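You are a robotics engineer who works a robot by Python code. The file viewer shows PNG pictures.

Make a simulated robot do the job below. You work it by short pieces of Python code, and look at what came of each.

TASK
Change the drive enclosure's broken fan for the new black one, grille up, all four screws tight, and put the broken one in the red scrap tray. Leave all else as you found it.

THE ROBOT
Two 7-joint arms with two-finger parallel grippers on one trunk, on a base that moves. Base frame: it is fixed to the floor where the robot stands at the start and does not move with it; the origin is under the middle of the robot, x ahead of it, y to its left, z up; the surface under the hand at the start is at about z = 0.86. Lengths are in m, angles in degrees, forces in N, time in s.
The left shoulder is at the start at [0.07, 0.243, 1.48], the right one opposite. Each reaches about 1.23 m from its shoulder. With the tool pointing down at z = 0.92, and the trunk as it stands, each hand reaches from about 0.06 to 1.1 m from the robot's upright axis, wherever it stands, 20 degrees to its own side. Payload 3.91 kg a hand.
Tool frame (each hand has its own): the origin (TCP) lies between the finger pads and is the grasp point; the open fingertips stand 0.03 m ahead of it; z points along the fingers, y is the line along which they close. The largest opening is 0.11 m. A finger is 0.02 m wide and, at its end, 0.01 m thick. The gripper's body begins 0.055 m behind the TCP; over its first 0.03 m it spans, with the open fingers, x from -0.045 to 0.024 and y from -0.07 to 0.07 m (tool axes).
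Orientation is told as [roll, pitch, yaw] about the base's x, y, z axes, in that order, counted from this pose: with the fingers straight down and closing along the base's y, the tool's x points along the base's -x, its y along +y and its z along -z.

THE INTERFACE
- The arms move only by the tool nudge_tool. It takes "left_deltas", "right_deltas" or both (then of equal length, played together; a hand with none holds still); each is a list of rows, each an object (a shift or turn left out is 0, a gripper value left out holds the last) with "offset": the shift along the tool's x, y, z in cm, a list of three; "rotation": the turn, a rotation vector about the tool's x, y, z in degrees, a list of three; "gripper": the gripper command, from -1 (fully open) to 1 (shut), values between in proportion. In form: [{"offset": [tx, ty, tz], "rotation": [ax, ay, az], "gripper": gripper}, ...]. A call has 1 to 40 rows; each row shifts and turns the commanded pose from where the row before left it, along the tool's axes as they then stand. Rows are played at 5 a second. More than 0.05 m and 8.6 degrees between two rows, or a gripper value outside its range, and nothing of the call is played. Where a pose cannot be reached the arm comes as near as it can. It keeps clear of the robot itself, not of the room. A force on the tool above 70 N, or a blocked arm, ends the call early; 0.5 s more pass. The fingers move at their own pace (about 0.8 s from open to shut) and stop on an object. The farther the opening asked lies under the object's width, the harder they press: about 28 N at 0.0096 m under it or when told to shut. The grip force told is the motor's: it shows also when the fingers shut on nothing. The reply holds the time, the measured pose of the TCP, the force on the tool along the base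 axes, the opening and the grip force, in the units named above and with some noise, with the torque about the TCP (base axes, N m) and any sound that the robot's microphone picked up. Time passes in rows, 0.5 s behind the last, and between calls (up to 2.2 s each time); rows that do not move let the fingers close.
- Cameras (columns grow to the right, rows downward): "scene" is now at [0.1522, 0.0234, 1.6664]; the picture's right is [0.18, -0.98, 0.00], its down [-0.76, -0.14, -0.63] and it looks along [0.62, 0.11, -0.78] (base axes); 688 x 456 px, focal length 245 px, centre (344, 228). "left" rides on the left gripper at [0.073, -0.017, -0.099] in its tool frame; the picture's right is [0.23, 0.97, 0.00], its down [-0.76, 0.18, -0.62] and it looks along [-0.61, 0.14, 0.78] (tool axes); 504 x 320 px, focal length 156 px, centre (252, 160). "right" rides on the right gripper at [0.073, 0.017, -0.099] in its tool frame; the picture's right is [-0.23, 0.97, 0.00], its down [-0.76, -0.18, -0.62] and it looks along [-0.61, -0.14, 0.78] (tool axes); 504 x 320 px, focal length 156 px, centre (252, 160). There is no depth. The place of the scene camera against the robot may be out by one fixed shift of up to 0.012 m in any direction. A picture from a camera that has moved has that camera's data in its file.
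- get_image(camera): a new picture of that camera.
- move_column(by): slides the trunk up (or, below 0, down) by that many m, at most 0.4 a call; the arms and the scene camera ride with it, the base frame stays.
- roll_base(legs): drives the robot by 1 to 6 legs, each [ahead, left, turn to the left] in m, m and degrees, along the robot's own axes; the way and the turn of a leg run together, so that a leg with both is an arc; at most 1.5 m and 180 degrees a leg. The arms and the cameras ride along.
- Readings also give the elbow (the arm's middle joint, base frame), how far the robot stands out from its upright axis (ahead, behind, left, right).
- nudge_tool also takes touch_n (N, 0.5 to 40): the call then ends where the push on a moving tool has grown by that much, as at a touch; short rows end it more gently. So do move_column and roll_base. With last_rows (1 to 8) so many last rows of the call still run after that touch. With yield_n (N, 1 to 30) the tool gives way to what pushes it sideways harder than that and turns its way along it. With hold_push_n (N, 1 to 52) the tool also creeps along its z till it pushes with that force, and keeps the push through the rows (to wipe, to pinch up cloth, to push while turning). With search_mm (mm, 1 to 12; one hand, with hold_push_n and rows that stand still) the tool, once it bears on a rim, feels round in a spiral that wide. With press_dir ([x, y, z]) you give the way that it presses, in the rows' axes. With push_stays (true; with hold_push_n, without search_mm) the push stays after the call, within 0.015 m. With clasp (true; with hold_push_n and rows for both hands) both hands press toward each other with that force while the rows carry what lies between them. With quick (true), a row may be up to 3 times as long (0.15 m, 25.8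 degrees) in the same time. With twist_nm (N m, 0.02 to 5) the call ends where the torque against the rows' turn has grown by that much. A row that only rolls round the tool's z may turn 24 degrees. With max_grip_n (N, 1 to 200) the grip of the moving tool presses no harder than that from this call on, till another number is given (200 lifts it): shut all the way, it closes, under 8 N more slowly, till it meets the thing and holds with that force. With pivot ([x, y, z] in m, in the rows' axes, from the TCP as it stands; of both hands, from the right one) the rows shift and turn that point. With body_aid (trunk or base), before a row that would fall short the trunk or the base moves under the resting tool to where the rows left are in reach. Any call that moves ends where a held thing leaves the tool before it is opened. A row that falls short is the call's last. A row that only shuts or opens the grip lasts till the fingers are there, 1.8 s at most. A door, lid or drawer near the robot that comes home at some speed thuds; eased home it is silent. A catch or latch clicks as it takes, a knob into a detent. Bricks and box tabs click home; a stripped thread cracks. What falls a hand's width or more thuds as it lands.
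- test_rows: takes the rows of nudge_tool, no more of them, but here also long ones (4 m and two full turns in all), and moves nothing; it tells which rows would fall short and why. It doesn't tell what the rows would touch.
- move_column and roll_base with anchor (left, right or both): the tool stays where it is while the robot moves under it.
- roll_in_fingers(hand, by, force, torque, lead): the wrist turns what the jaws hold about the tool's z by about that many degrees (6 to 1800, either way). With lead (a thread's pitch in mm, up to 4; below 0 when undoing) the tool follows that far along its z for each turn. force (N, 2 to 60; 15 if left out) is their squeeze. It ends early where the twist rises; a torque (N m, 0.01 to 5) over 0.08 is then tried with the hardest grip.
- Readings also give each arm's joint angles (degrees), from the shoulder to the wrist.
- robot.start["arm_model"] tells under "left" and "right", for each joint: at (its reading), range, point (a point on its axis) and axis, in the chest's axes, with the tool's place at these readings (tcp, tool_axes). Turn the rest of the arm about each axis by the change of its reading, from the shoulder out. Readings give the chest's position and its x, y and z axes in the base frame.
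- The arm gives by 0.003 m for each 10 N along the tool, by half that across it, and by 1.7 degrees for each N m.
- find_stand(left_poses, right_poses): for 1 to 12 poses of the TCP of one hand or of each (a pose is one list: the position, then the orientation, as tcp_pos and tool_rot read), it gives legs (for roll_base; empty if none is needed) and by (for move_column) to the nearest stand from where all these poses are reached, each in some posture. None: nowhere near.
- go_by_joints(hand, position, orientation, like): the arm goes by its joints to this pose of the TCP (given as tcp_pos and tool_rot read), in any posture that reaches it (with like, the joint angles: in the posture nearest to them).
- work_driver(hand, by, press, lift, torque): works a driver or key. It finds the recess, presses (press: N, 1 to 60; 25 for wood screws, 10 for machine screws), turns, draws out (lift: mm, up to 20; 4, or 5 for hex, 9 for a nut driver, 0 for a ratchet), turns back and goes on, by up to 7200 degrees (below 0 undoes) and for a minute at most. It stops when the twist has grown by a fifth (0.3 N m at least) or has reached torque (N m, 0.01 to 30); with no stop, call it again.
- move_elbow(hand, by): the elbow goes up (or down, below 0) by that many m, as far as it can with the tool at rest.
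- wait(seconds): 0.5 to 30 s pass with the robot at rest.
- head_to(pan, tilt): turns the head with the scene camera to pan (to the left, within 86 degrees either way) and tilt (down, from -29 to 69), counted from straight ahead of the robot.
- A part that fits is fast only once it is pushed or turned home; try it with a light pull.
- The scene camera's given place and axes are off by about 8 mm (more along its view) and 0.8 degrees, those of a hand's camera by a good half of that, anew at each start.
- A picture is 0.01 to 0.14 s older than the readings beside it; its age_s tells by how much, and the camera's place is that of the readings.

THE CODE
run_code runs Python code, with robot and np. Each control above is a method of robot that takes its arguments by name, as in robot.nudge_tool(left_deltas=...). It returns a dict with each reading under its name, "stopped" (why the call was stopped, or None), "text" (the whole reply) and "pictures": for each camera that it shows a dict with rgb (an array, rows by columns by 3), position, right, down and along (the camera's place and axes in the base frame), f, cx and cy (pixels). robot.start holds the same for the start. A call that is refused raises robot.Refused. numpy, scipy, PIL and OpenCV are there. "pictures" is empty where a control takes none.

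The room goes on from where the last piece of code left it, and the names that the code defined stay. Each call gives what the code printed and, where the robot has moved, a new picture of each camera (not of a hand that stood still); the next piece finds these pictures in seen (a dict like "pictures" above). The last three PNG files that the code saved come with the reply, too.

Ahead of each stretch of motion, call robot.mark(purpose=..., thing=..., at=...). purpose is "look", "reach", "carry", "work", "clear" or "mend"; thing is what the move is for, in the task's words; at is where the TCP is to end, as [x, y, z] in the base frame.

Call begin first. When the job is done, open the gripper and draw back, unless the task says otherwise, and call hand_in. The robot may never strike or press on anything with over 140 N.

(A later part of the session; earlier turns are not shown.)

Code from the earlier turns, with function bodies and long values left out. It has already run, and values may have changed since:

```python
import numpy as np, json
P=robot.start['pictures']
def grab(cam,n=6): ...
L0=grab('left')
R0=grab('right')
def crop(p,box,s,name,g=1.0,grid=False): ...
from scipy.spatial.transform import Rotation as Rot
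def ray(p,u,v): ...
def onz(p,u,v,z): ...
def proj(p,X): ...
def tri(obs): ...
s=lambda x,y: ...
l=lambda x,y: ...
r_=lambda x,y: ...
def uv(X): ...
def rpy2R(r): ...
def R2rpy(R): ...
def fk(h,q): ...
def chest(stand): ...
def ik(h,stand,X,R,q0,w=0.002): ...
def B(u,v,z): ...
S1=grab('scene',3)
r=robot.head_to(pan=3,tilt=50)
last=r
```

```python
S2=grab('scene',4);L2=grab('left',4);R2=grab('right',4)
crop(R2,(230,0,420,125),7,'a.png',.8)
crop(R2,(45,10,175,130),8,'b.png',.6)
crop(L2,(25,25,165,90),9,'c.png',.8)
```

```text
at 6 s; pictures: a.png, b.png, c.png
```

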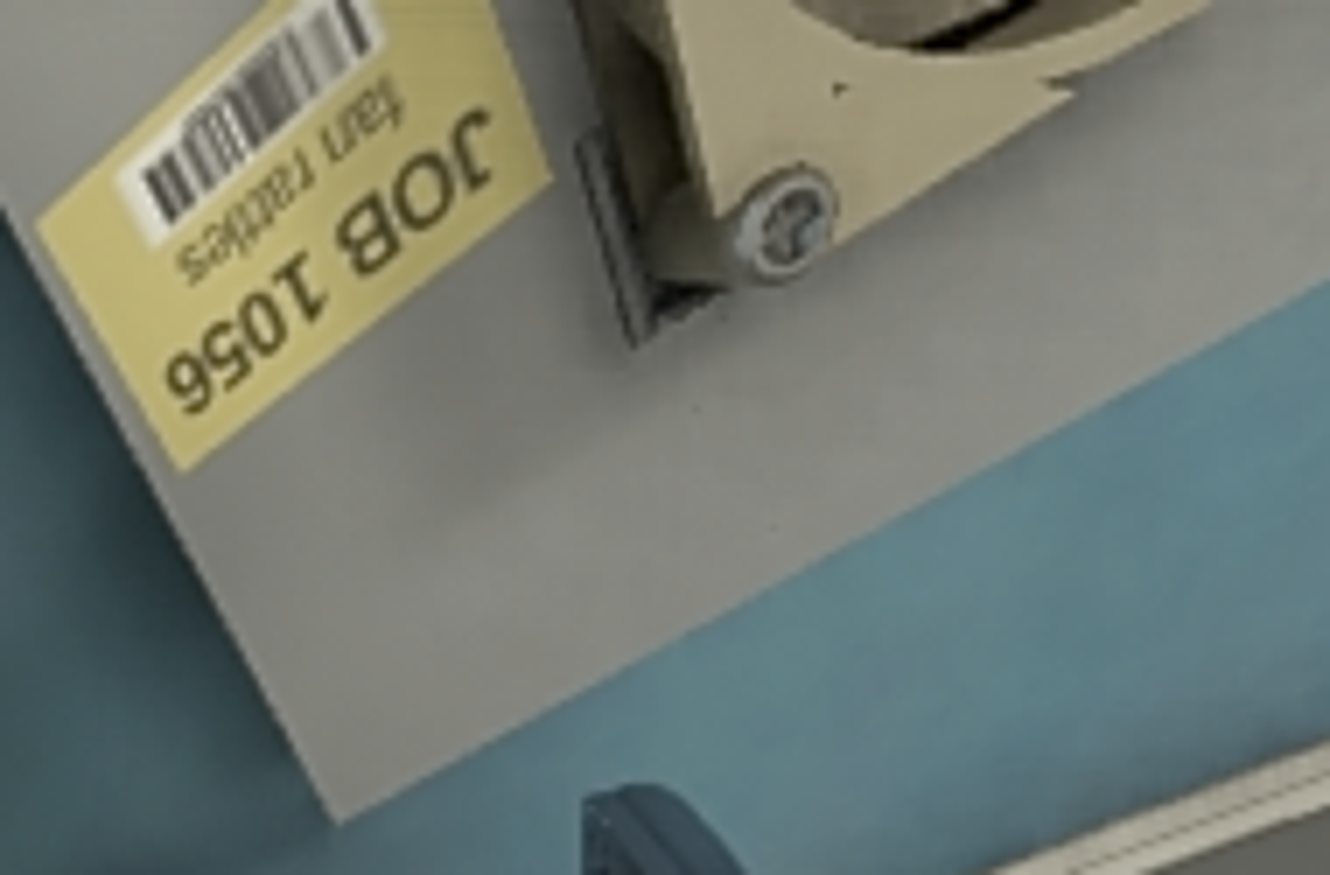

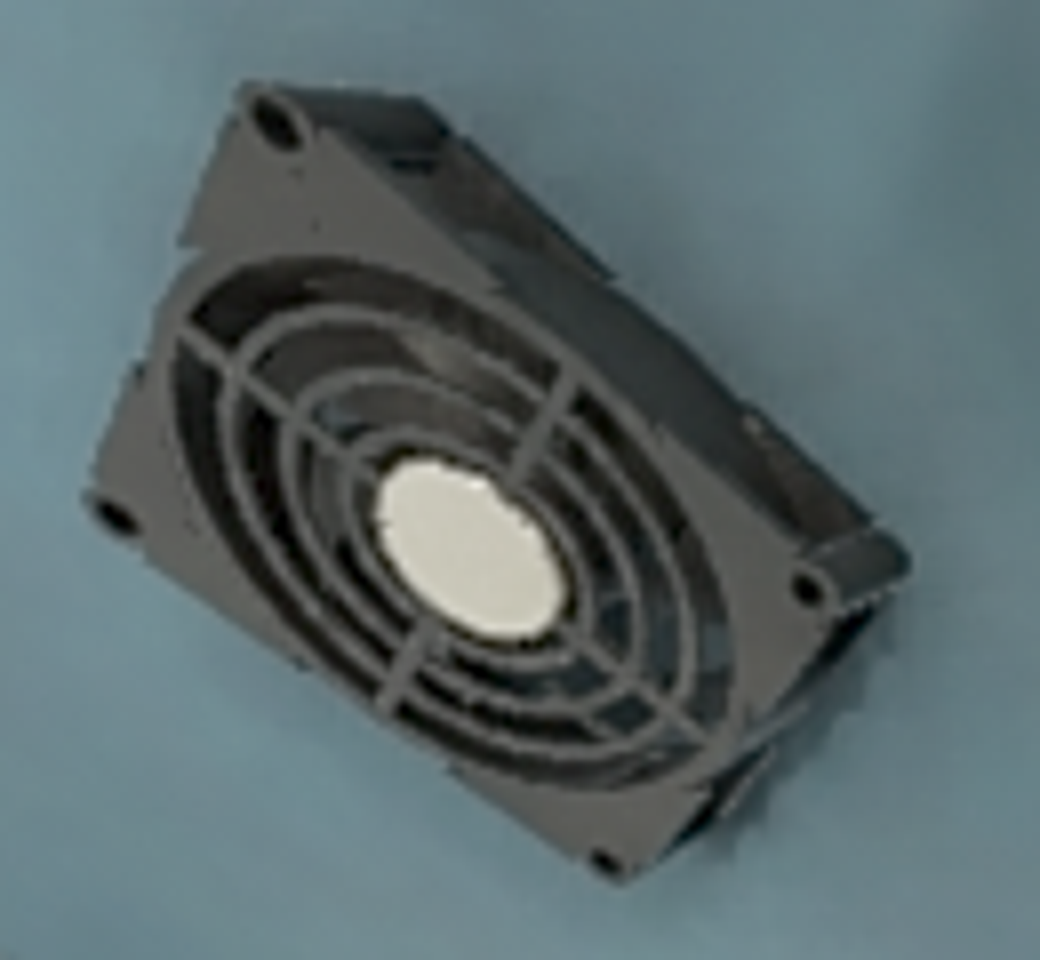

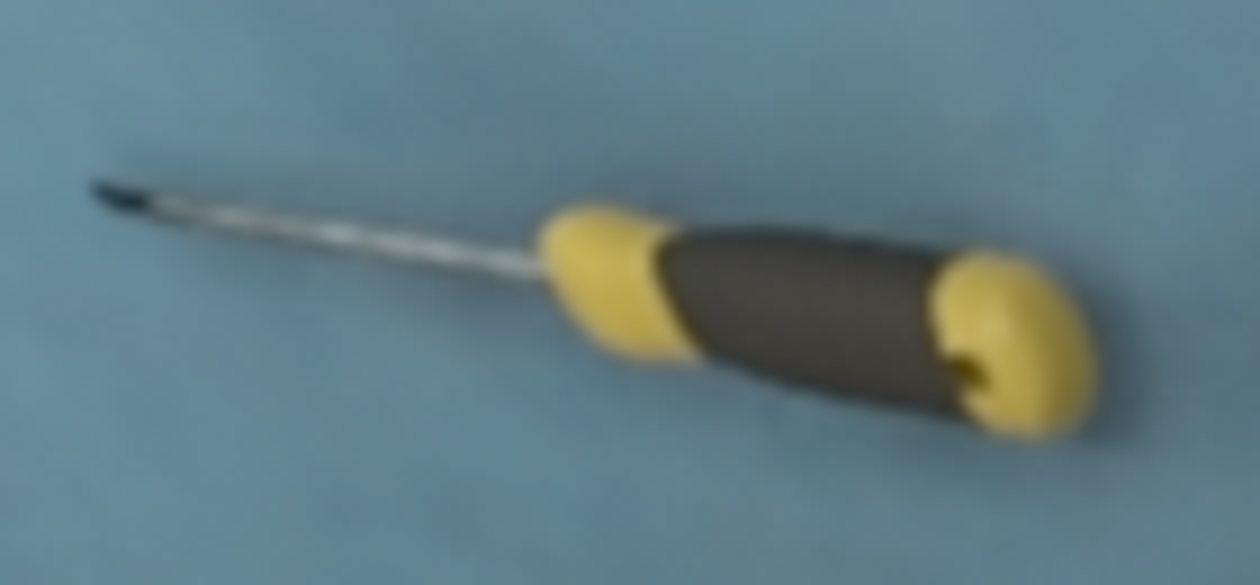

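```python
for i in range(4):
    r=robot.get_image(camera='right');p=r['pictures']['right']
    print(p['position'],p['along'],p['right'])
print(r.keys()); print(r['text'])
for h,p,rd in [('right',R0,robot.start),('right',R2,last),('left',L0,robot.start),('left',L2,last)]:
    Rt=rpy2R(rd[h+'_tool_rot']);print(h,Rt.T@(p['position']-rd[h+'_tcp_pos']),Rt.T@p['along'],Rt.T@p['right'])
```

```text
[0.7095 0.179  1.0967] [ 0.6049 -0.1412 -0.7837] [ 0.2241  0.9746 -0.0026]
[0.7095 0.179  1.0967] [ 0.6049 -0.1412 -0.7837] [ 0.2241  0.9746 -0.0026]
[0.7095 0.179  1.0967] [ 0.6049 -0.1412 -0.7837] [ 0.2241  0.9746 -0.0026]
[0.7095 0.179  1.0967] [ 0.6049 -0.1412 -0.7837] [ 0.2241  0.9746 -0.0026]
dict_keys(['stopped', 'text', 'taken', 'pictures'])
taken
right [ 0.0755  0.0176 -0.0975] [-0.6054 -0.1416  0.7832] [-0.2271  0.9739  0.0006]
right [ 0.0731  0.0174 -0.098 ] [-0.606  -0.1409  0.7829] [-0.2258  0.9742  0.0005]
left [ 0.0712 -0.0156 -0.0986] [-0.6074  0.1414  0.7817] [ 0.2252  0.9743 -0.0013]
left [ 0.0711 -0.0156 -0.0982] [-0.6084  0.1404  0.7811] [0.2261 0.9741 0.0012]
at 6 s; pictures: none, as the robot has not moved
```

```python
print(last['pictures'].keys(), seen.keys())
for h in('right','left'):
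    for src in (last['pictures'],seen):
        if h in src:
            p=src[h];Rt=rpy2R(last[h+'_tool_rot']);print(h,p['position'],Rt.T@(p['position']-last[h+'_tcp_pos']))
print(R0['position'],P['right']['position'],R2['position'])
print(last['right_tcp_pos'],type(last['right_tcp_pos']))
print([m for m in dir(robot) if not m.startswith('_')])
```

```text
dict_keys([]) dict_keys(['scene', 'right', 'left'])
right [0.7095 0.179  1.0967] [ 0.0731  0.0174 -0.098 ]
left [0.5846 0.8616 1.241 ] [ 0.0711 -0.0156 -0.0982]
[ 0.7084 -0.1024  1.0977] [ 0.7084 -0.1024  1.0977] [0.7095 0.179  1.0967]
[0.7825, 0.1616, 0.9986] <class 'list'>
['Refused', 'start']
at 6 s; pictures: none, as the robot has not moved
```

```python
l2=lambda x,y:(L2,25+x/9,25+y/9)
r2a=lambda x,y:(R2,230+x/7,y/7)
r2b=lambda x,y:(R2,45+x/8,10+y/8)
s1=lambda x,y:(S1,345+x/6,210+y/6)
print('tip',tri([l(748,331),l2(90,188)]))
print('end',tri([l(1124,388),l2(1060,352)]))
print('black front',tri([l(982,369),l2(700,290)]))
print('new FR',tri([r_(300,260),r2b(115,515)]))
print('new FL',tri([r_(578,46),r2b(604,860)]))
print('new hub',tri([r_(385,20),r2b(470,550)]))
for n,(x,y) in dict(NR=(275,120),NL=(808,590),FR=(115,515),FL=(604,860)).items(): print(n,onz(*r2b(x,y),.885))
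print('screw FR',tri([r2a(787,223),l(92,311)]),onz(*r2a(787,223),.968))
print('box FR',tri([r2a(338,826),l(127,417)]))
from scipy.spatial.transform import Slerp
from scipy.interpolate import CubicSpline, PchipInterpolator
CMD={}
def sync(r,h): CMD[h]=[np.array(r[h+'_tcp_pos'],float),rpy2R(r[h+'_tool_rot'])]
sync(last,'left');sync(last,'right');CMD['right'][0]=np.array([.7841,.1613,.999])
GR={'left':-1.,'right':-1.}
def gval(w): return float(np.clip(1-2*w/0.11,-1,1))
def path(h,wps,n=None,vmax=.04,wmax=7.,ease=True):
    """smooth path through waypoints [(pos,R)], returns list of poses"""
    ps=[CMD[h][0]]+[np.array(w[0],float) for w in wps];Rs=[CMD[h][1]]
    for w in wps: Rs.append(Rs[-1] if w[1] is None else w[1])
    d=[max(np.linalg.norm(ps[i+1]-ps[i])/vmax,np.degrees(Rot.from_matrix(Rs[i].T@Rs[i+1]).magnitude())/wmax,1e-3) for i in range(len(wps))]
    T=np.r_[0,np.cumsum(d)]
    f=PchipInterpolator(T,np.array(ps)) if len(ps)>2 else (lambda t:ps[0]+np.outer(t/T[-1],ps[1]-ps[0]))
    sl=Slerp(T,Rot.from_matrix(Rs))
    N=n or int(np.ceil(T[-1]))+(2 if ease else 0)
    while True:
        w=np.ones(N)
        if ease and N>3: w[0]=.5;w[-1]=.3;w[-2]=.7
        t=np.clip(np.cumsum(w)/w.sum()*T[-1],0,T[-1])
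        pp=f(t);RR=sl(t).as_matrix()
        if np.linalg.norm(np.diff(np.vstack([ps[0],pp]),axis=0),axis=1).max()<.049 or n: break
        N+=1
    return list(zip(pp,RR))
def rows(h,poses,grip=None):
    p,R=CMD[h];out=[]
    for i,(q,Q) in enumerate(poses):
        row={'offset':[float(x) for x in R.T@(q-p)*100],'rotation':[float(x) for x in Rot.from_matrix(R.T@Q).as_rotvec(degrees=True)]}
        if grip is not None:
            g=grip[i] if isinstance(grip,(list,np.ndarray)) else grip
            if g is not None: row['gripper']=float(g)
        out.append(row);p,R=q,Q
    return out
LOG=[]
def show(r,hs=('left','right')):
    print('t',r.get('t'),'stopped',r['stopped'])
    for h in hs:
        if h+'_tcp_pos' not in r: continue
        p=np.array(r[h+'_tcp_pos'])
        print(h,p,r[h+'_tool_rot'],'err mm',((p-CMD[h][0])*1000).round(1),'F',r[h+'_ft_force'],'T',r[h+'_torque'],'w',r[h+'_grip_width'],r[h+'_grip_force'],'\n   q',r[h+'_joint angles'],'elbow uv',uv(np.array(r[h+'_elbow'])).round(2))
    std=('t:','left_','right_','trunk travel','robot x','stands out','chest ','head pan')
    for ln in r['text'].split('\n'):
        if not ln.startswith(std): print('  >>',ln)
def play(L=None,R=None,gl=None,gr=None,**kw):
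    global last
    a={}
    if L is not None and R is not None:
        n=max(len(L),len(R));L=L+[L[-1]]*(n-len(L));R=R+[R[-1]]*(n-len(R))
    if L is not None: a['left_deltas']=rows('left',L,gl)
    if R is not None: a['right_deltas']=rows('right',R,gr)
    r=robot.nudge_tool(**a,**kw);last=r;LOG.append(r)
    hs=[h for h,x in(('left',L),('right',R)) if x is not None]
    for h,x in(('left',L),('right',R)):
        if x is not None: CMD[h]=[np.array(x[-1][0]),x[-1][1]]
    show(r,hs)
    if r['stopped']:
        for h in hs: sync(r,h)
    return r
def test(h,poses):
    print(robot.test_rows(**{h+'_deltas':rows(h,poses)})['text'])
```

```text
tip (array([0.6931, 0.4613, 0.8744]), [0.0, 0.0])
end (array([0.6723, 0.6652, 0.891 ]), [0.0012, 0.0012])
black front (array([0.681 , 0.5881, 0.8837]), [0.0, 0.0])
new FR (array([ 0.72  , -0.0325,  0.9153]), [0.0266, 0.0266])
new FL (array([0.7325, 0.0145, 0.9258]), [0.0139, 0.0139])
new hub (array([ 0.7067, -0.0082,  0.8854]), [0.0013, 0.0013])
NR [0.6602 0.0071 0.885 ]
NL [0.7246 0.0387 0.885 ]
FR [ 0.6919 -0.0572  0.885 ]
FL [ 0.7555 -0.0252  0.885 ]
screw FR (array([0.7192, 0.2363, 0.9653]), [0.0011, 0.0011]) [0.72   0.2355 0.968 ]
box FR (array([0.781 , 0.1906, 0.9401]), [0.0003, 0.0003])
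at 6 s; pictures: none, as the robot has not moved
```

```python
robot.mark(purpose='reach',thing='screwdriver',at=[0.6815,0.583,0.893])
pa=path('right',[([.76,.205,1.035],rpy2R([0,0,10])),([.705,.285,1.04],rpy2R([0,0,28]))])
test('right',pa)
r=play(R=pa)
```

```text
every row is in reach
t 8.3 stopped None
right [0.7025 0.2858 1.0419] [0.1, -0.2, 27.8] err mm [-2.5  0.8  1.9] F [-0.3, 0.2, -0.4] T [-0.03, 0.01, 0.0] w 0.1098 0.0 
   q [37.9, 18.2, -50.1, 102.4, 42.2, -110.6, 28.9] elbow uv [ 0.36 -0.22  1.08]
  >> right joints allow a turn about the tool's z of: [150.0, -220.0]
at 8 s; pictures: scene, right
```

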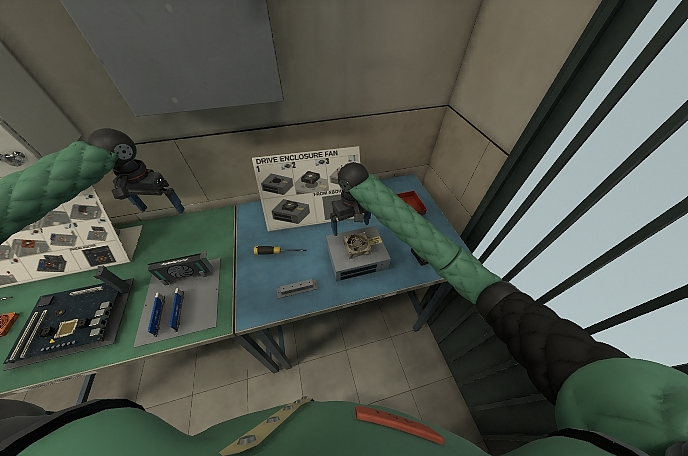

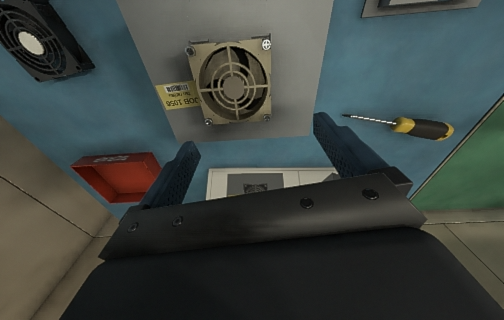

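```python
R3=grab('right',4)
def campose(h,p):
    Rt=CMD[h][1];return Rt.T@(p['position']-CMD[h][0])
Rt=rpy2R(last['right_tool_rot']);print(Rt.T@(R3['position']-last['right_tcp_pos']),campose('right',R3))
print(last['pictures'].keys())
for c,p in last['pictures'].items(): print(c,p['position'])
print(R3['position'],seen['right']['position'])
print(last['text'])
crop(R3,(170,25,290,135),9,'a.png',.8)
crop(R3,(330,0,504,150),7,'b.png',.8)
```

```text
[ 0.0742  0.0185 -0.0988] [ 0.0763  0.0204 -0.1005]
dict_keys([])
[0.628  0.2672 1.1405] [0.628  0.2672 1.1405]
t: 8.3
left_tcp_pos: [0.6552, 0.8775, 1.1425]
left_tool_rot: [-0.1, 0.2, 0.2]
left_ft_force: [-0.8, -0.8, 0.1]
left_torque: [-0.01, 0.02, 0.02]
left_grip_width: 0.1103
left_grip_force: 0.0
left_joint angles: [23.4, 71.9, -26.1, 105.6, 73.4, -92.7, 22.8]
left_elbow: [0.1737, 1.0332, 1.3217]
right_tcp_pos: [0.7025, 0.2858, 1.0419]
right_tool_rot: [0.1, -0.2, 27.8]
right_ft_force: [-0.3, 0.2, -0.4]
right_torque: [-0.03, 0.01, 0.0]
right_grip_width: 0.1098
right_grip_force: 0.0
right_joint angles: [37.9, 18.2, -50.1, 102.4, 42.2, -110.6, 28.9]
right_elbow: [0.4088, -0.1011, 1.0822]
right joints allow a turn about the tool's z of: [150.0, -220.0]
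trunk travel left (down, up): [-0.925, 0.015]
robot x, y, heading: [-0.0004, 0.2802, 0.2]
stands out: [0.765, 0.27, 0.848, 0.469]
chest position: [0.0111, 0.2867, 1.4793]
chest axes: [[1.0, 0.002, -0.0078], [-0.002, 1.0, -0.0039], [0.0078, 0.0039, 1.0]]
head pan, tilt: [2.9, 49.9]
at 8 s; pictures: a.png, b.png
```

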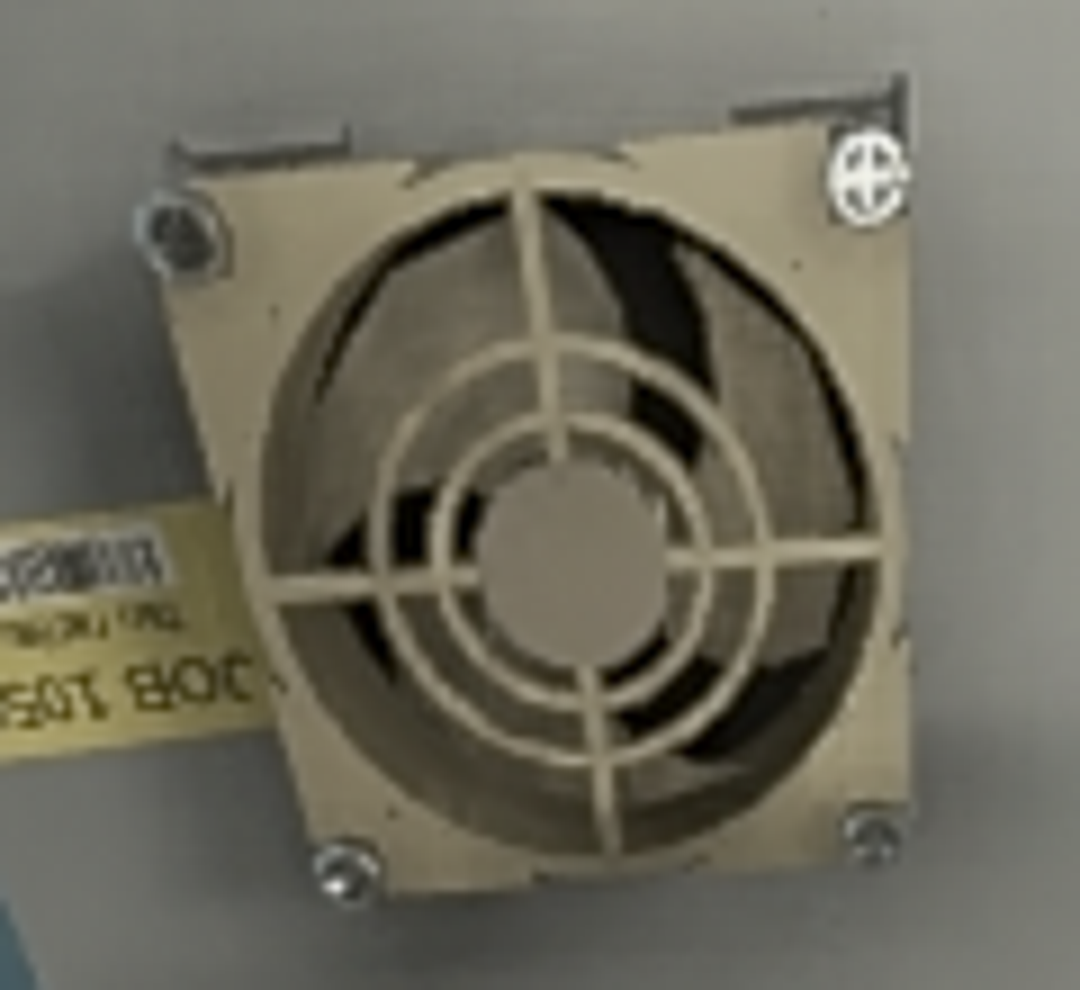

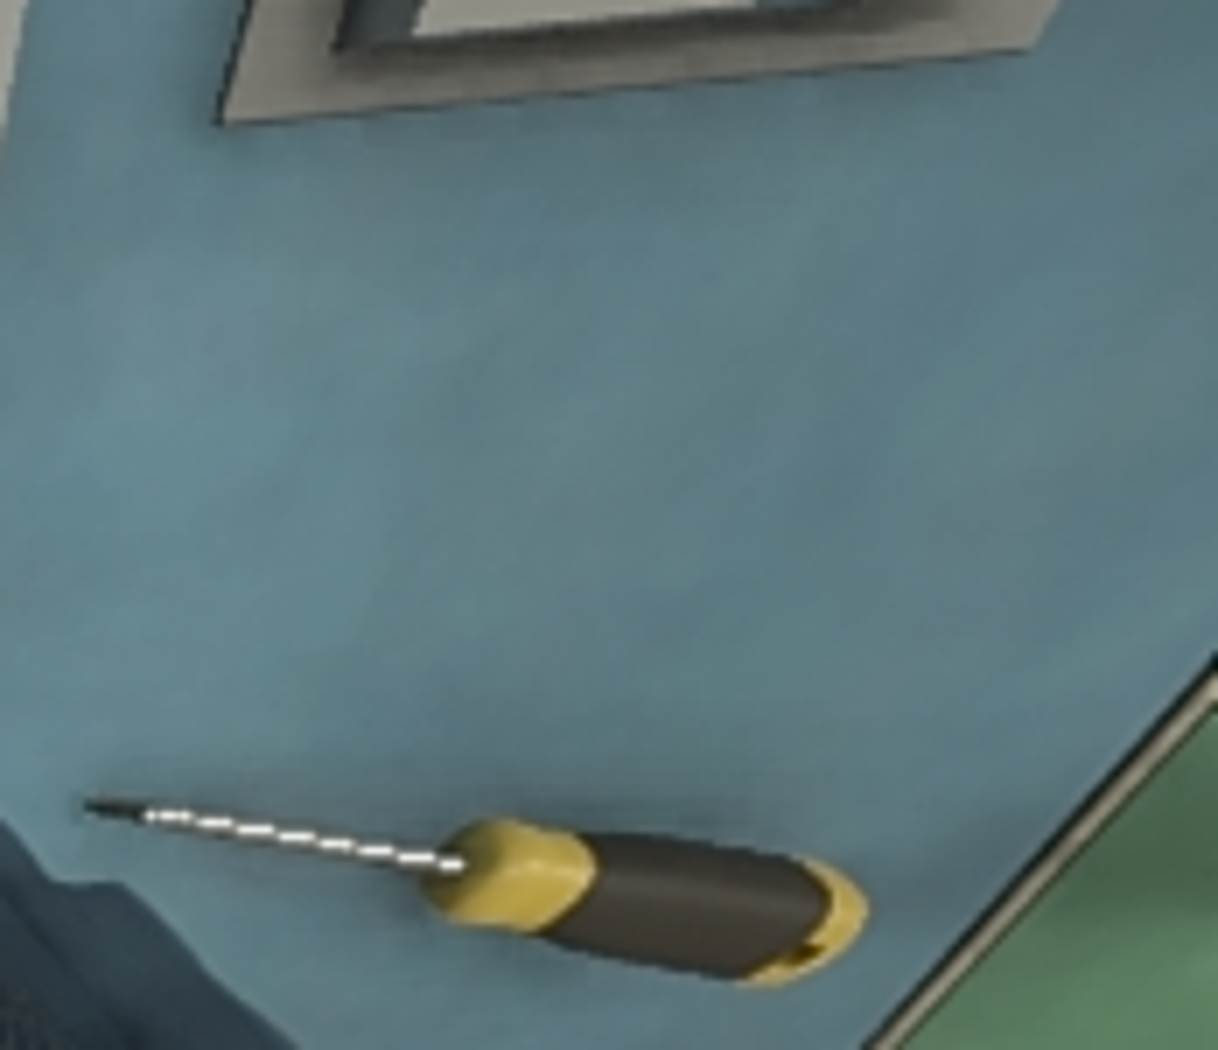

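```python
OBS=[]  # (name, cam, picture, u, v)
def ob(name,cam,t): OBS.append((name,cam,t[0],t[1],t[2]))
r3a=lambda x,y:(R3,170+x/9,25+y/9); r3b=lambda x,y:(R3,330+x/7,y/7)
for n,xy in dict(sNR=(184,238),sNL=(867,177),sFR=(346,874),sFL=(873,840)).items():
    ob(n,'right',r3a(*xy));print(n,onz(*r3a(*xy),.968))
ob('sFR','right',r2a(787,223));ob('boxFR','right',r2a(338,826))
ob('tip','right',r3b(80,805));ob('tip','left',l(748,331));ob('tip','left',l2(90,188))
ob('sFL','left',l(259,293));ob('sFR','left',l(92,311));ob('sNL','left',l(68,40));ob('boxFR','left',l(127,417));ob('boxFL','left',l(524,378))
ob('nFR','right',r_(300,260));ob('nFL','right',r_(578,46));ob('nNR','right',r2b(115,515));ob('nNL','right',r2b(275,120));ob('nFL','right',r2b(808,590));ob('nFR','right',r2b(604,860))
print('tip',onz(*r3b(80,805),.875),tri([r3b(80,805),l(748,331),l2(90,188)]))
print(tri([r3a(346,874),r2a(787,223)]))
robot.mark(purpose='reach',thing='screwdriver',at=[0.6815,0.583,0.893])
pa=path('right',[([.69,.46,1.025],rpy2R([0,0,70])),([.6815,.58,.955],rpy2R([0,0,95.7]))])
test('right',pa)
r=play(R=pa,gr=list(np.linspace(-1,gval(.065),len(pa))))
```

```text
sNR [0.6525 0.2162 0.968 ]
sNL [0.6304 0.2816 0.968 ]
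sFR [0.7181 0.2379 0.968 ]
sFL [0.6961 0.3037 0.968 ]
tip [0.6937 0.4495 0.875 ] (array([0.6954, 0.4563, 0.8672]), [0.0013, 0.0025, 0.002])
(array([0.7203, 0.2372, 0.9639]), [0.0001, 0.0001])
every row is in reach
t 11.2 stopped None
right [0.6796 0.5799 0.9552] [-0.1, 0.0, 95.7] err mm [-1.9 -0.1  0.2] F [-0.1, -0.1, -0.9] T [-0.03, -0.02, -0.01] w 0.0652 0.1 
   q [52.7, -2.7, -78.4, 75.7, 50.2, -91.4, -21.8] elbow uv [ 0.51 -0.06  1.16]
  >> right joints allow a turn about the tool's z of: [150.0, -160.0]
at 11 s; pictures: scene, right
```

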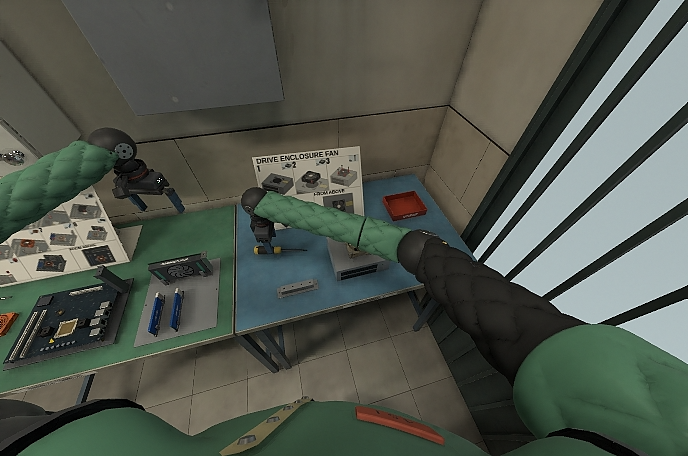

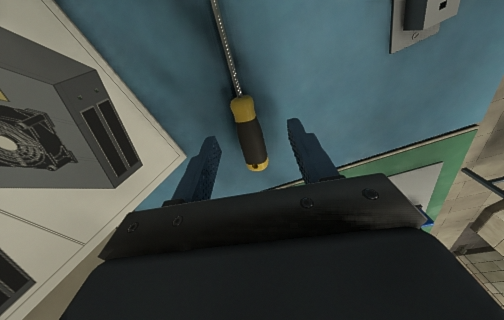

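```python
R4=grab('right',4)
Rt=rpy2R(last['right_tool_rot']);print(Rt.T@(R4['position']-last['right_tcp_pos']))
CMD['right'][0]+=np.array([-.002,.0003,.0003])
crop(R4,(180,0,340,200),5,'a.png',.7)
crop(R4,(370,0,480,70),9,'b.png',.8)
```

```text
[ 0.0741  0.0178 -0.0985]
at 11 s; pictures: a.png, b.png
```

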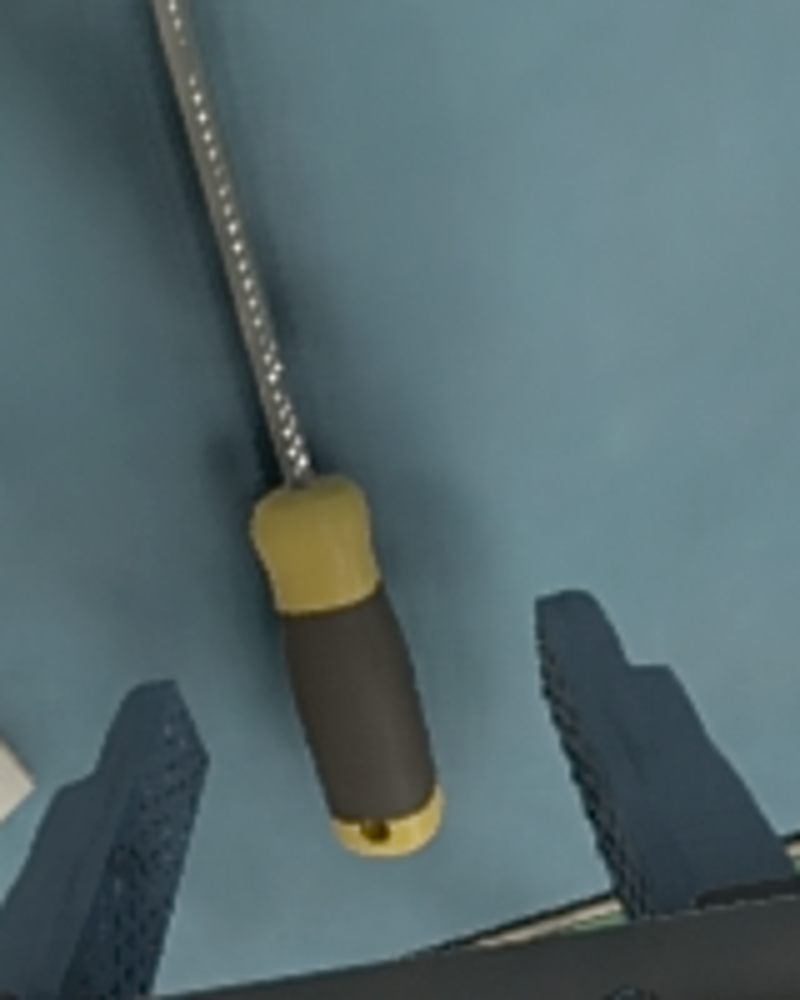

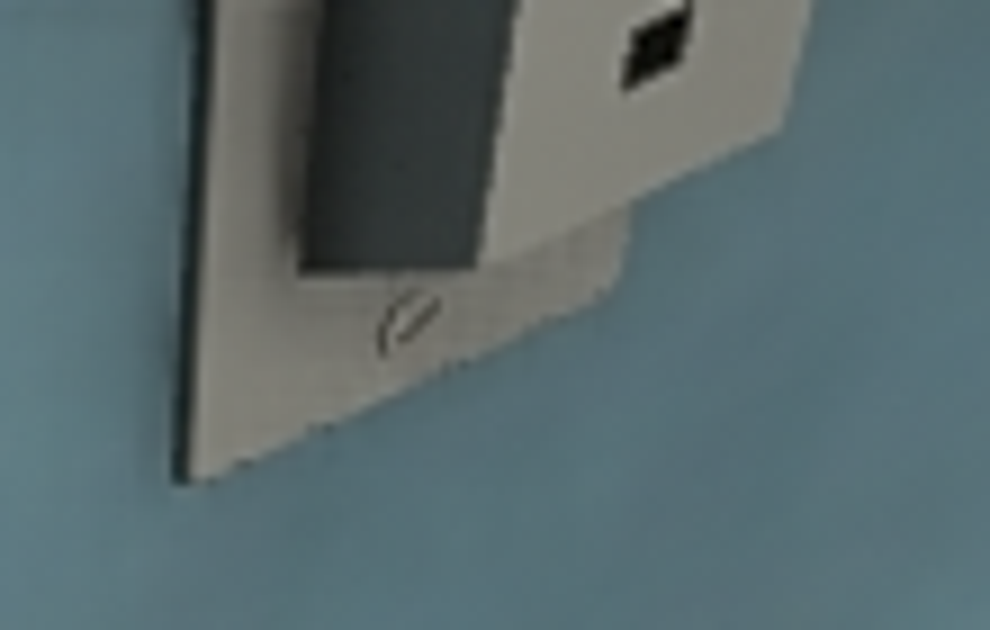

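```python
r4=lambda x,y:(R4,180+x/5,y/5); r4b=lambda x,y:(R4,370+x/9,y/9)
def intool(h,X): return CMD[h][1].T@(np.array(X)-CMD[h][0])
for n,xy,z in [('shaft0',(168,0),.873),('shaft1',(297,480),.874),('collarL',(250,522),.874),('collarR',(368,505),.874),('bL',(281,615),.874),('bR',(383,587),.874),('midL',(297,720),.875),('midR',(418,680),.875),('capL',(333,825),.875),('capR',(443,795),.875),('bound top',(330,610),.887)]:
    X=onz(*r4(*xy),z);print(n,X,intool('right',X))
print('card corner',tri([r4(35,785),l(1029,538)]),onz(*r4(35,785),.86))
# finger tips
for xy in [(175,680),(208,760),(537,600)]:
    o,d=ray(*r4(*xy));o=intool('right',o);d=CMD['right'][1].T@d
    for yy in(-.0326,.0326):
        t=(yy-o[1])/d[1]
        if t>0: print('finger',xy,o+t*d)
print('stand hole',tri([r4b(657,50),s(169,430)]), 'base corner',onz(*r4b(180,487),.86))
```

```text
shaft0 [0.6976 0.4778 0.873 ] [ 0.1038 -0.0078  0.0823]
shaft1 [0.6901 0.5546 0.874 ] [ 0.0266 -0.008   0.0813]
collarL [0.7025 0.5624 0.874 ] [ 0.0201 -0.0212  0.0813]
collarR [0.6751 0.5621 0.874 ] [0.0177 0.0062 0.0813]
bL [0.6999 0.586  0.874 ] [-0.0036 -0.0209  0.0813]
bR [0.6739 0.582  0.874 ] [-0.0022  0.0054  0.0813]
midL [0.7013 0.6163 0.875 ] [-0.0336 -0.0253  0.0803]
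midR [0.6677 0.6082 0.875 ] [-0.0289  0.009   0.0803]
capL [0.6973 0.6547 0.875 ] [-0.0722 -0.0251  0.0803]
capR [0.6636 0.6474 0.875 ] [-0.0683  0.0091  0.0803]
bound top [0.6863 0.5803 0.887 ] [ 0.0007 -0.0067  0.0683]
card corner (array([0.7936, 0.6438, 0.8528]), [0.0009, 0.0009]) [0.7901 0.6389 0.86  ]
finger (175, 680) [ 0.0112 -0.0326  0.0288]
finger (208, 760) [-0.007  -0.0326  0.0279]
finger (537, 600) [0.0192 0.0326 0.0137]
stand hole (array([0.5207, 0.5086, 0.8879]), [0.0036, 0.0036]) base corner [0.5303 0.5376 0.86  ]
at 11 s; pictures: none, as the robot has not moved
```

```python
robot.mark(purpose='reach',thing='screwdriver',at=[0.688,0.577,0.892])
Rg=rpy2R([0,0,95.7])
pa=path('right',[([.6878,.5775,.925],Rg),([.688,.577,.892],Rg)],vmax=.018)
g=[None]*len(pa)+[1.0]
pa=pa+[pa[-1]]
r=play(R=pa,gr=g)
DRV_HOME=(CMD['right'][0].copy(),CMD['right'][1].copy())
```

```text
t 13.6 stopped None
right [0.6872 0.5769 0.8916] [0.1, 0.2, 95.8] err mm [-0.8 -0.1 -0.4] F [-0.1, -0.1, 0.2] T [0.03, 0.01, -0.01] w 0.0265 28.4 
   q [50.8, -3.7, -80.3, 69.3, 49.1, -86.1, -24.7] elbow uv [ 0.5  -0.04  1.14]
  >> right joints allow a turn about the tool's z of: [150.0, -150.0]
at 14 s; pictures: scene, right
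```

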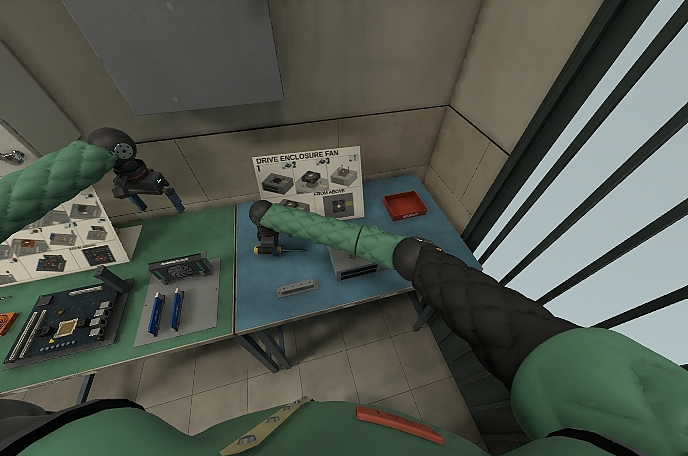

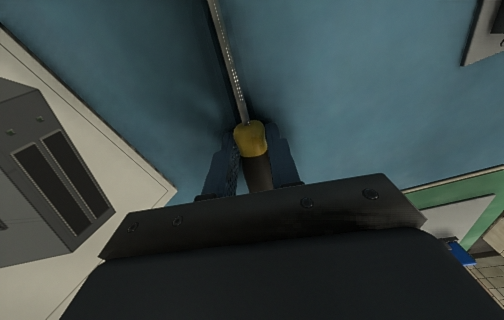

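```python
R5=grab('right',3)
Rx=lambda a:Rot.from_euler('x',a,degrees=True).as_matrix()
Rz=lambda a:Rot.from_euler('z',a,degrees=True).as_matrix()
sync(last,'left');CMD['left'][0]=np.array([.6553,.8774,1.1425])
H=np.array([.65,.48,1.08]);RH=Rx(45)@rpy2R([0,0,90]);LH=Rx(-45)@rpy2R([0,0,0])
def ax(sv): return H+RH@np.array([sv-.084,0,.017])
robot.mark(purpose='carry',thing='screwdriver',at=[float(x) for x in H])
pr=path('right',[([.686,.572,.945],Rx(4)@Rg),(H,RH)],n=11)
pl=path('left',[(ax(-.055),LH)],n=11)
print(max(np.linalg.norm(np.diff([p[0] for p in x],axis=0),axis=1).max() for x in(pr,pl)))
print(robot.test_rows(left_deltas=rows('left',pl),right_deltas=rows('right',pr))['text'])
r=play(L=pl,R=pr,gl=list(np.linspace(-1,gval(.06),11)))
```

```text
0.030542160744403024
every row is in reach
t 16.9 stopped None
left [0.6473 0.5903 1.1682] [-44.8, 0.2, 0.0] err mm [-2.7 -0.   1.9] F [0.9, -0.2, 0.5] T [0.03, 0.01, 0.0] w 0.0599 0.1 
   q [19.9, 54.0, -19.8, 114.6, 97.0, -80.7, 35.0] elbow uv [0.49 0.85 1.18]
right [0.6497 0.481  1.0807] [-0.1, -44.8, 90.3] err mm [-0.3  1.   0.7] F [0.3, -0.1, 0.5] T [0.01, 0.02, -0.02] w 0.0263 28.0 
   q [39.7, 16.9, -59.0, 104.5, 62.3, -67.0, -25.1] elbow uv [ 0.38 -0.21  1.09]
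  >> left joints allow a turn about the tool's z of: [200.0, -140.0]
  >> right joints allow a turn about the tool's z of: [180.0, -160.0]
at 17 s; pictures: scene, right, left
```

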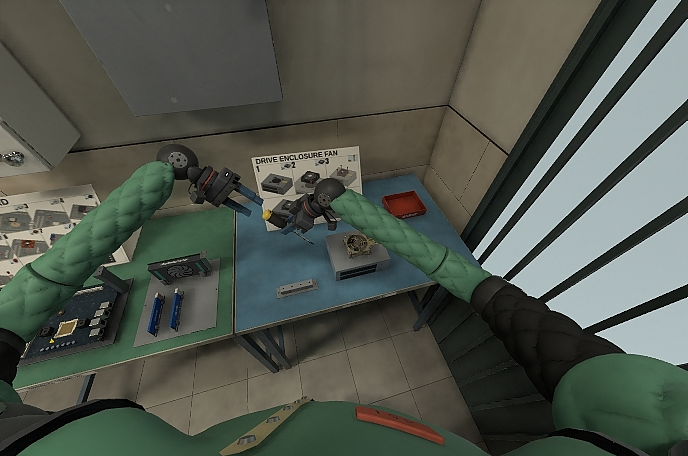

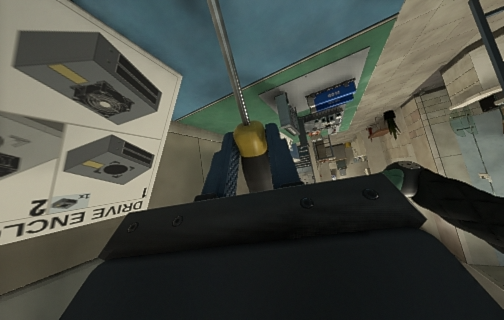

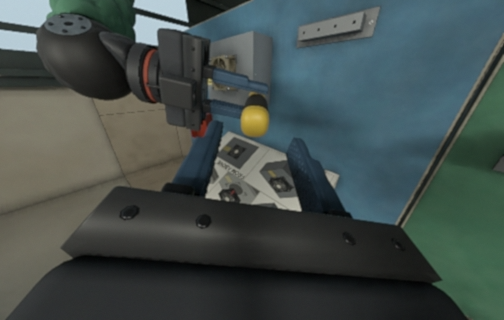

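```python
L6=grab('left',4);R6=grab('right',3);S6=grab('scene',3)
for h,p in(('left',L6),('right',R6)):
    Rt=rpy2R(last[h+'_tool_rot']);print(h,Rt.T@(p['position']-last[h+'_tcp_pos']))
crop(L6,(170,20,340,200),6,'a.png',.8)
crop(R6,(180,0,320,200),5,'b.png',.7)
crop(S6,(220,170,350,260),9,'c.png',.7)
```

```text
left [ 0.0727 -0.0157 -0.0988]
right [ 0.0738  0.0178 -0.0993]
at 17 s; pictures: a.png, b.png, c.png
```

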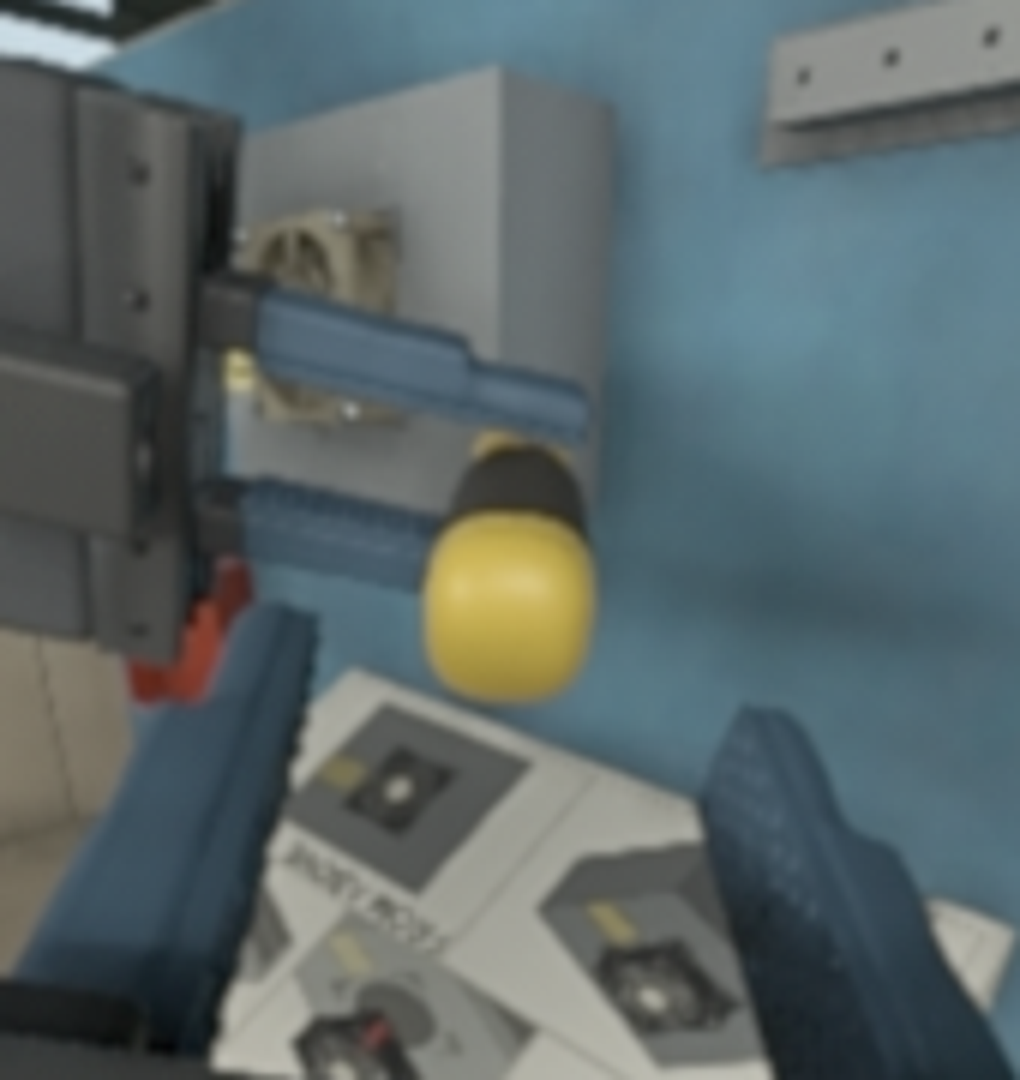

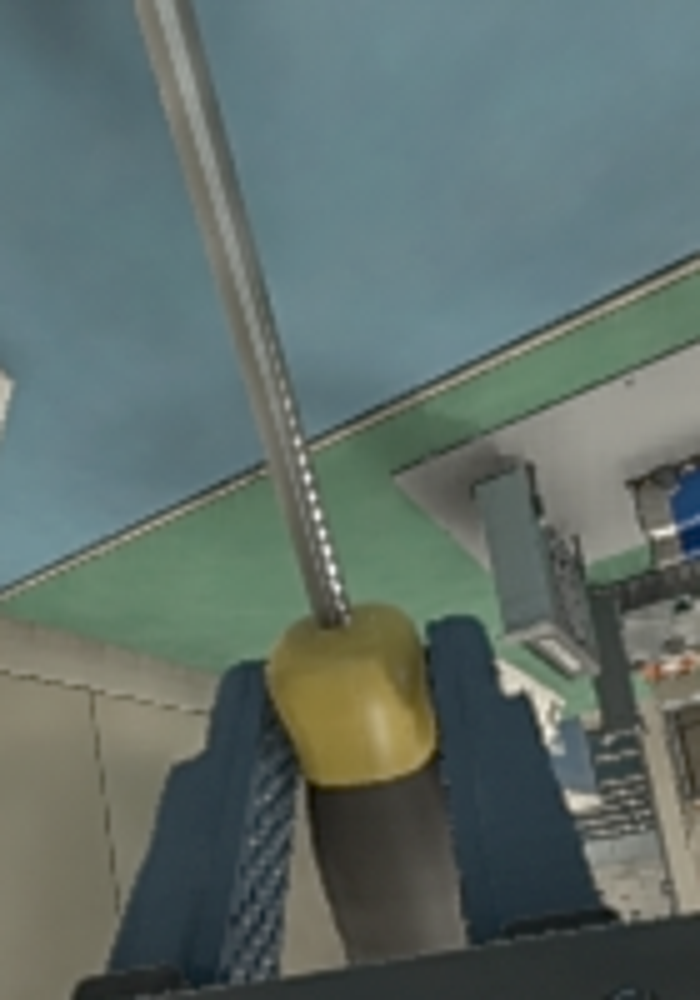

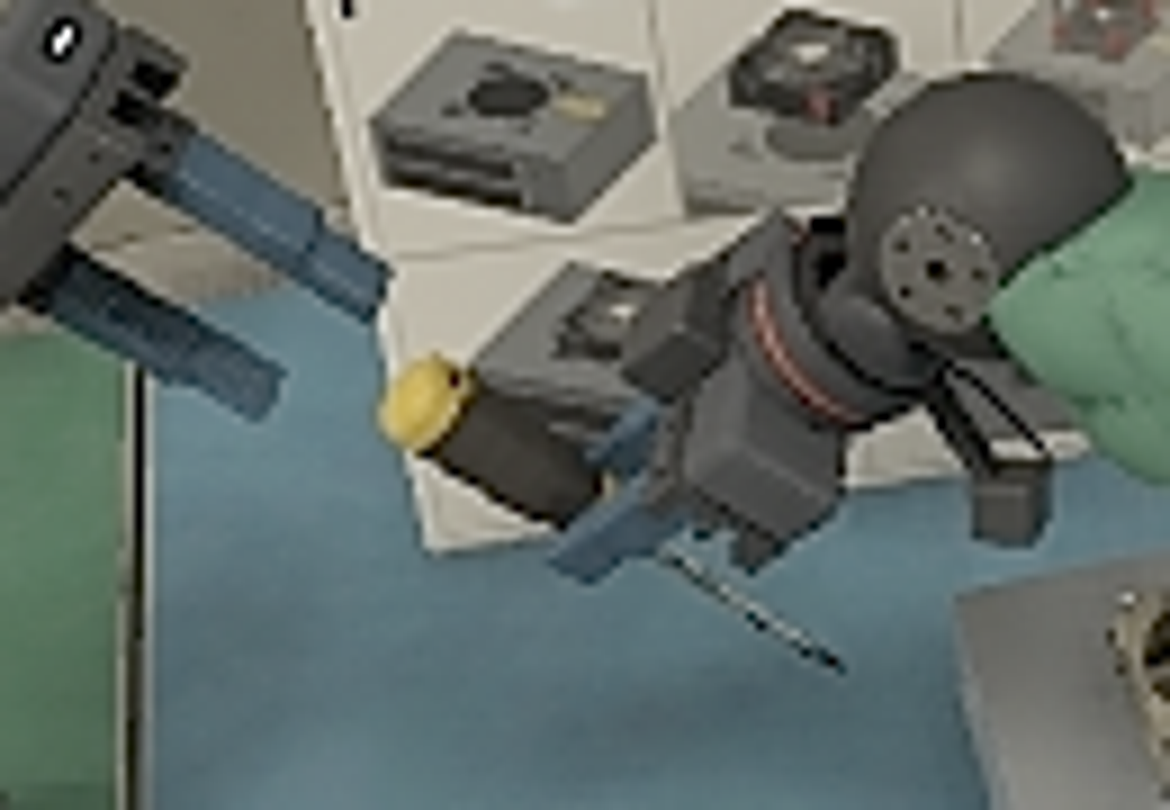

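```python
sync(last,'left');sync(last,'right')
l6=lambda x,y:(L6,170+x/6,20+y/6); r6=lambda x,y:(R6,180+x/5,y/5); s6=lambda x,y:(S6,220+x/9,170+y/9)
def onplane(t,p0,n):
    o,d=ray(*t);return o+d*((p0-o)@n)/(d@n)
pR,RR=CMD['right']
for n,t in [('cap',l6(510,610)),('collar',l6(522,470)),('scap',s6(420,400)),('stip',s6(846,670)),('sh0',r6(165,0)),('sh1',r6(332,615))]:
    X=onplane(t,pR,RR[:,1]);print(n,'in right',intool('right',X),'in left',intool('left',X))
print('cap tri',intool('left',tri([l6(510,610),s6(420,400)])[0]))
for n,xy in [('sh0',(165,0)),('sh1',(332,615))]:
    X=onplane(r6(*xy),pR+RR[:,2]*.018,RR[:,2]);print(n,intool('right',X))
for xy,yy in [((316,620),-.03),((745,707),.03),((700,795),.03)]:
    X=onplane(l6(*xy),CMD['left'][0]+CMD['left'][1][:,2]*.029,CMD['left'][1][:,2]);print('lfinger',intool('left',X))
X=onplane(l6(588,420),pR+RR[:,1]*.0135,RR[:,1]);print('rfinger tip',intool('right',X))
```

```text
cap in right [-0.0684 -0.      0.0204] in left [-0.0023  0.005   0.0708]
collar in right [ 0.0242 -0.      0.0258] in left [-0.0029  0.0097  0.1635]
scap in right [-0.076   0.      0.0237] in left [-0.0022  0.0083  0.0633]
stip in right [ 0.1206 -0.      0.0353] in left [-0.0035  0.0186  0.2599]
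sh0 in right [ 0.0943 -0.      0.0265] in left [-0.0033  0.0099  0.2336]
sh1 in right [0.0178 0.     0.0253] in left [-0.0028  0.0092  0.157 ]
cap tri [0.0017 0.0038 0.0617]
sh0 [0.0929 0.0012 0.018 ]
sh1 [0.021 0.001 0.018]
lfinger [ 0.0081 -0.0276  0.029 ]
lfinger [0.0088 0.0397 0.029 ]
lfinger [-0.0088  0.039   0.029 ]
rfinger tip [0.0374 0.0135 0.0417]
at 17 s; pictures: none, as the robot has not moved
```

```python
pR,RR=CMD['right']
def ax(sv): return pR+RR@np.array([sv-.084,0,.0145])
LH2=np.c_[RR[:,1],RR[:,2],RR[:,0]]
print(LH2,LH,np.linalg.det(LH2))
robot.mark(purpose='reach',thing='screwdriver',at=[float(x) for x in ax(.039)])
pl=path('left',[(ax(-.03),LH2),(ax(.039),LH2)],vmax=.022)
r=play(L=pl+[pl[-1]],gl=[None]*len(pl)+[1.0])
show(r,['right'])
```

```text
[[-1.     -0.0019  0.0037]
 [-0.004   0.7046 -0.7096]
 [-0.0012 -0.7096 -0.7046]] [[-1.      0.      0.    ]
 [ 0.      0.7071 -0.7071]
 [ 0.     -0.7071 -0.7071]] 1.0000000000000002
t 19.4 stopped None
left [0.6496 0.5221 1.1009] [-45.3, -0.1, -0.1] err mm [ 0.1 -1.  -1.2] F [1.9, 3.8, -0.5] T [0.26, -0.01, 0.0] w 0.03 27.7 
   q [19.5, 48.0, -25.7, 113.7, 89.2, -76.8, 35.8] elbow uv [0.5  0.8  1.14]
  >> left joints allow a turn about the tool's z of: [200.0, -130.0]
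t 19.4 stopped None
right [0.6492 0.4801 1.0824] [-0.2, -44.7, 90.5] err mm [-0.5 -0.9  1.7] F [-2.0, -3.7, 2.4] T [-0.07, -0.02, 0.0] w 0.0263 27.6 
   q [39.8, 17.0, -59.0, 104.6, 62.3, -67.1, -25.0] elbow uv [ 0.38 -0.21  1.09]
  >> left joints allow a turn about the tool's z of: [200.0, -130.0]
at 19 s; pictures: scene, left
```

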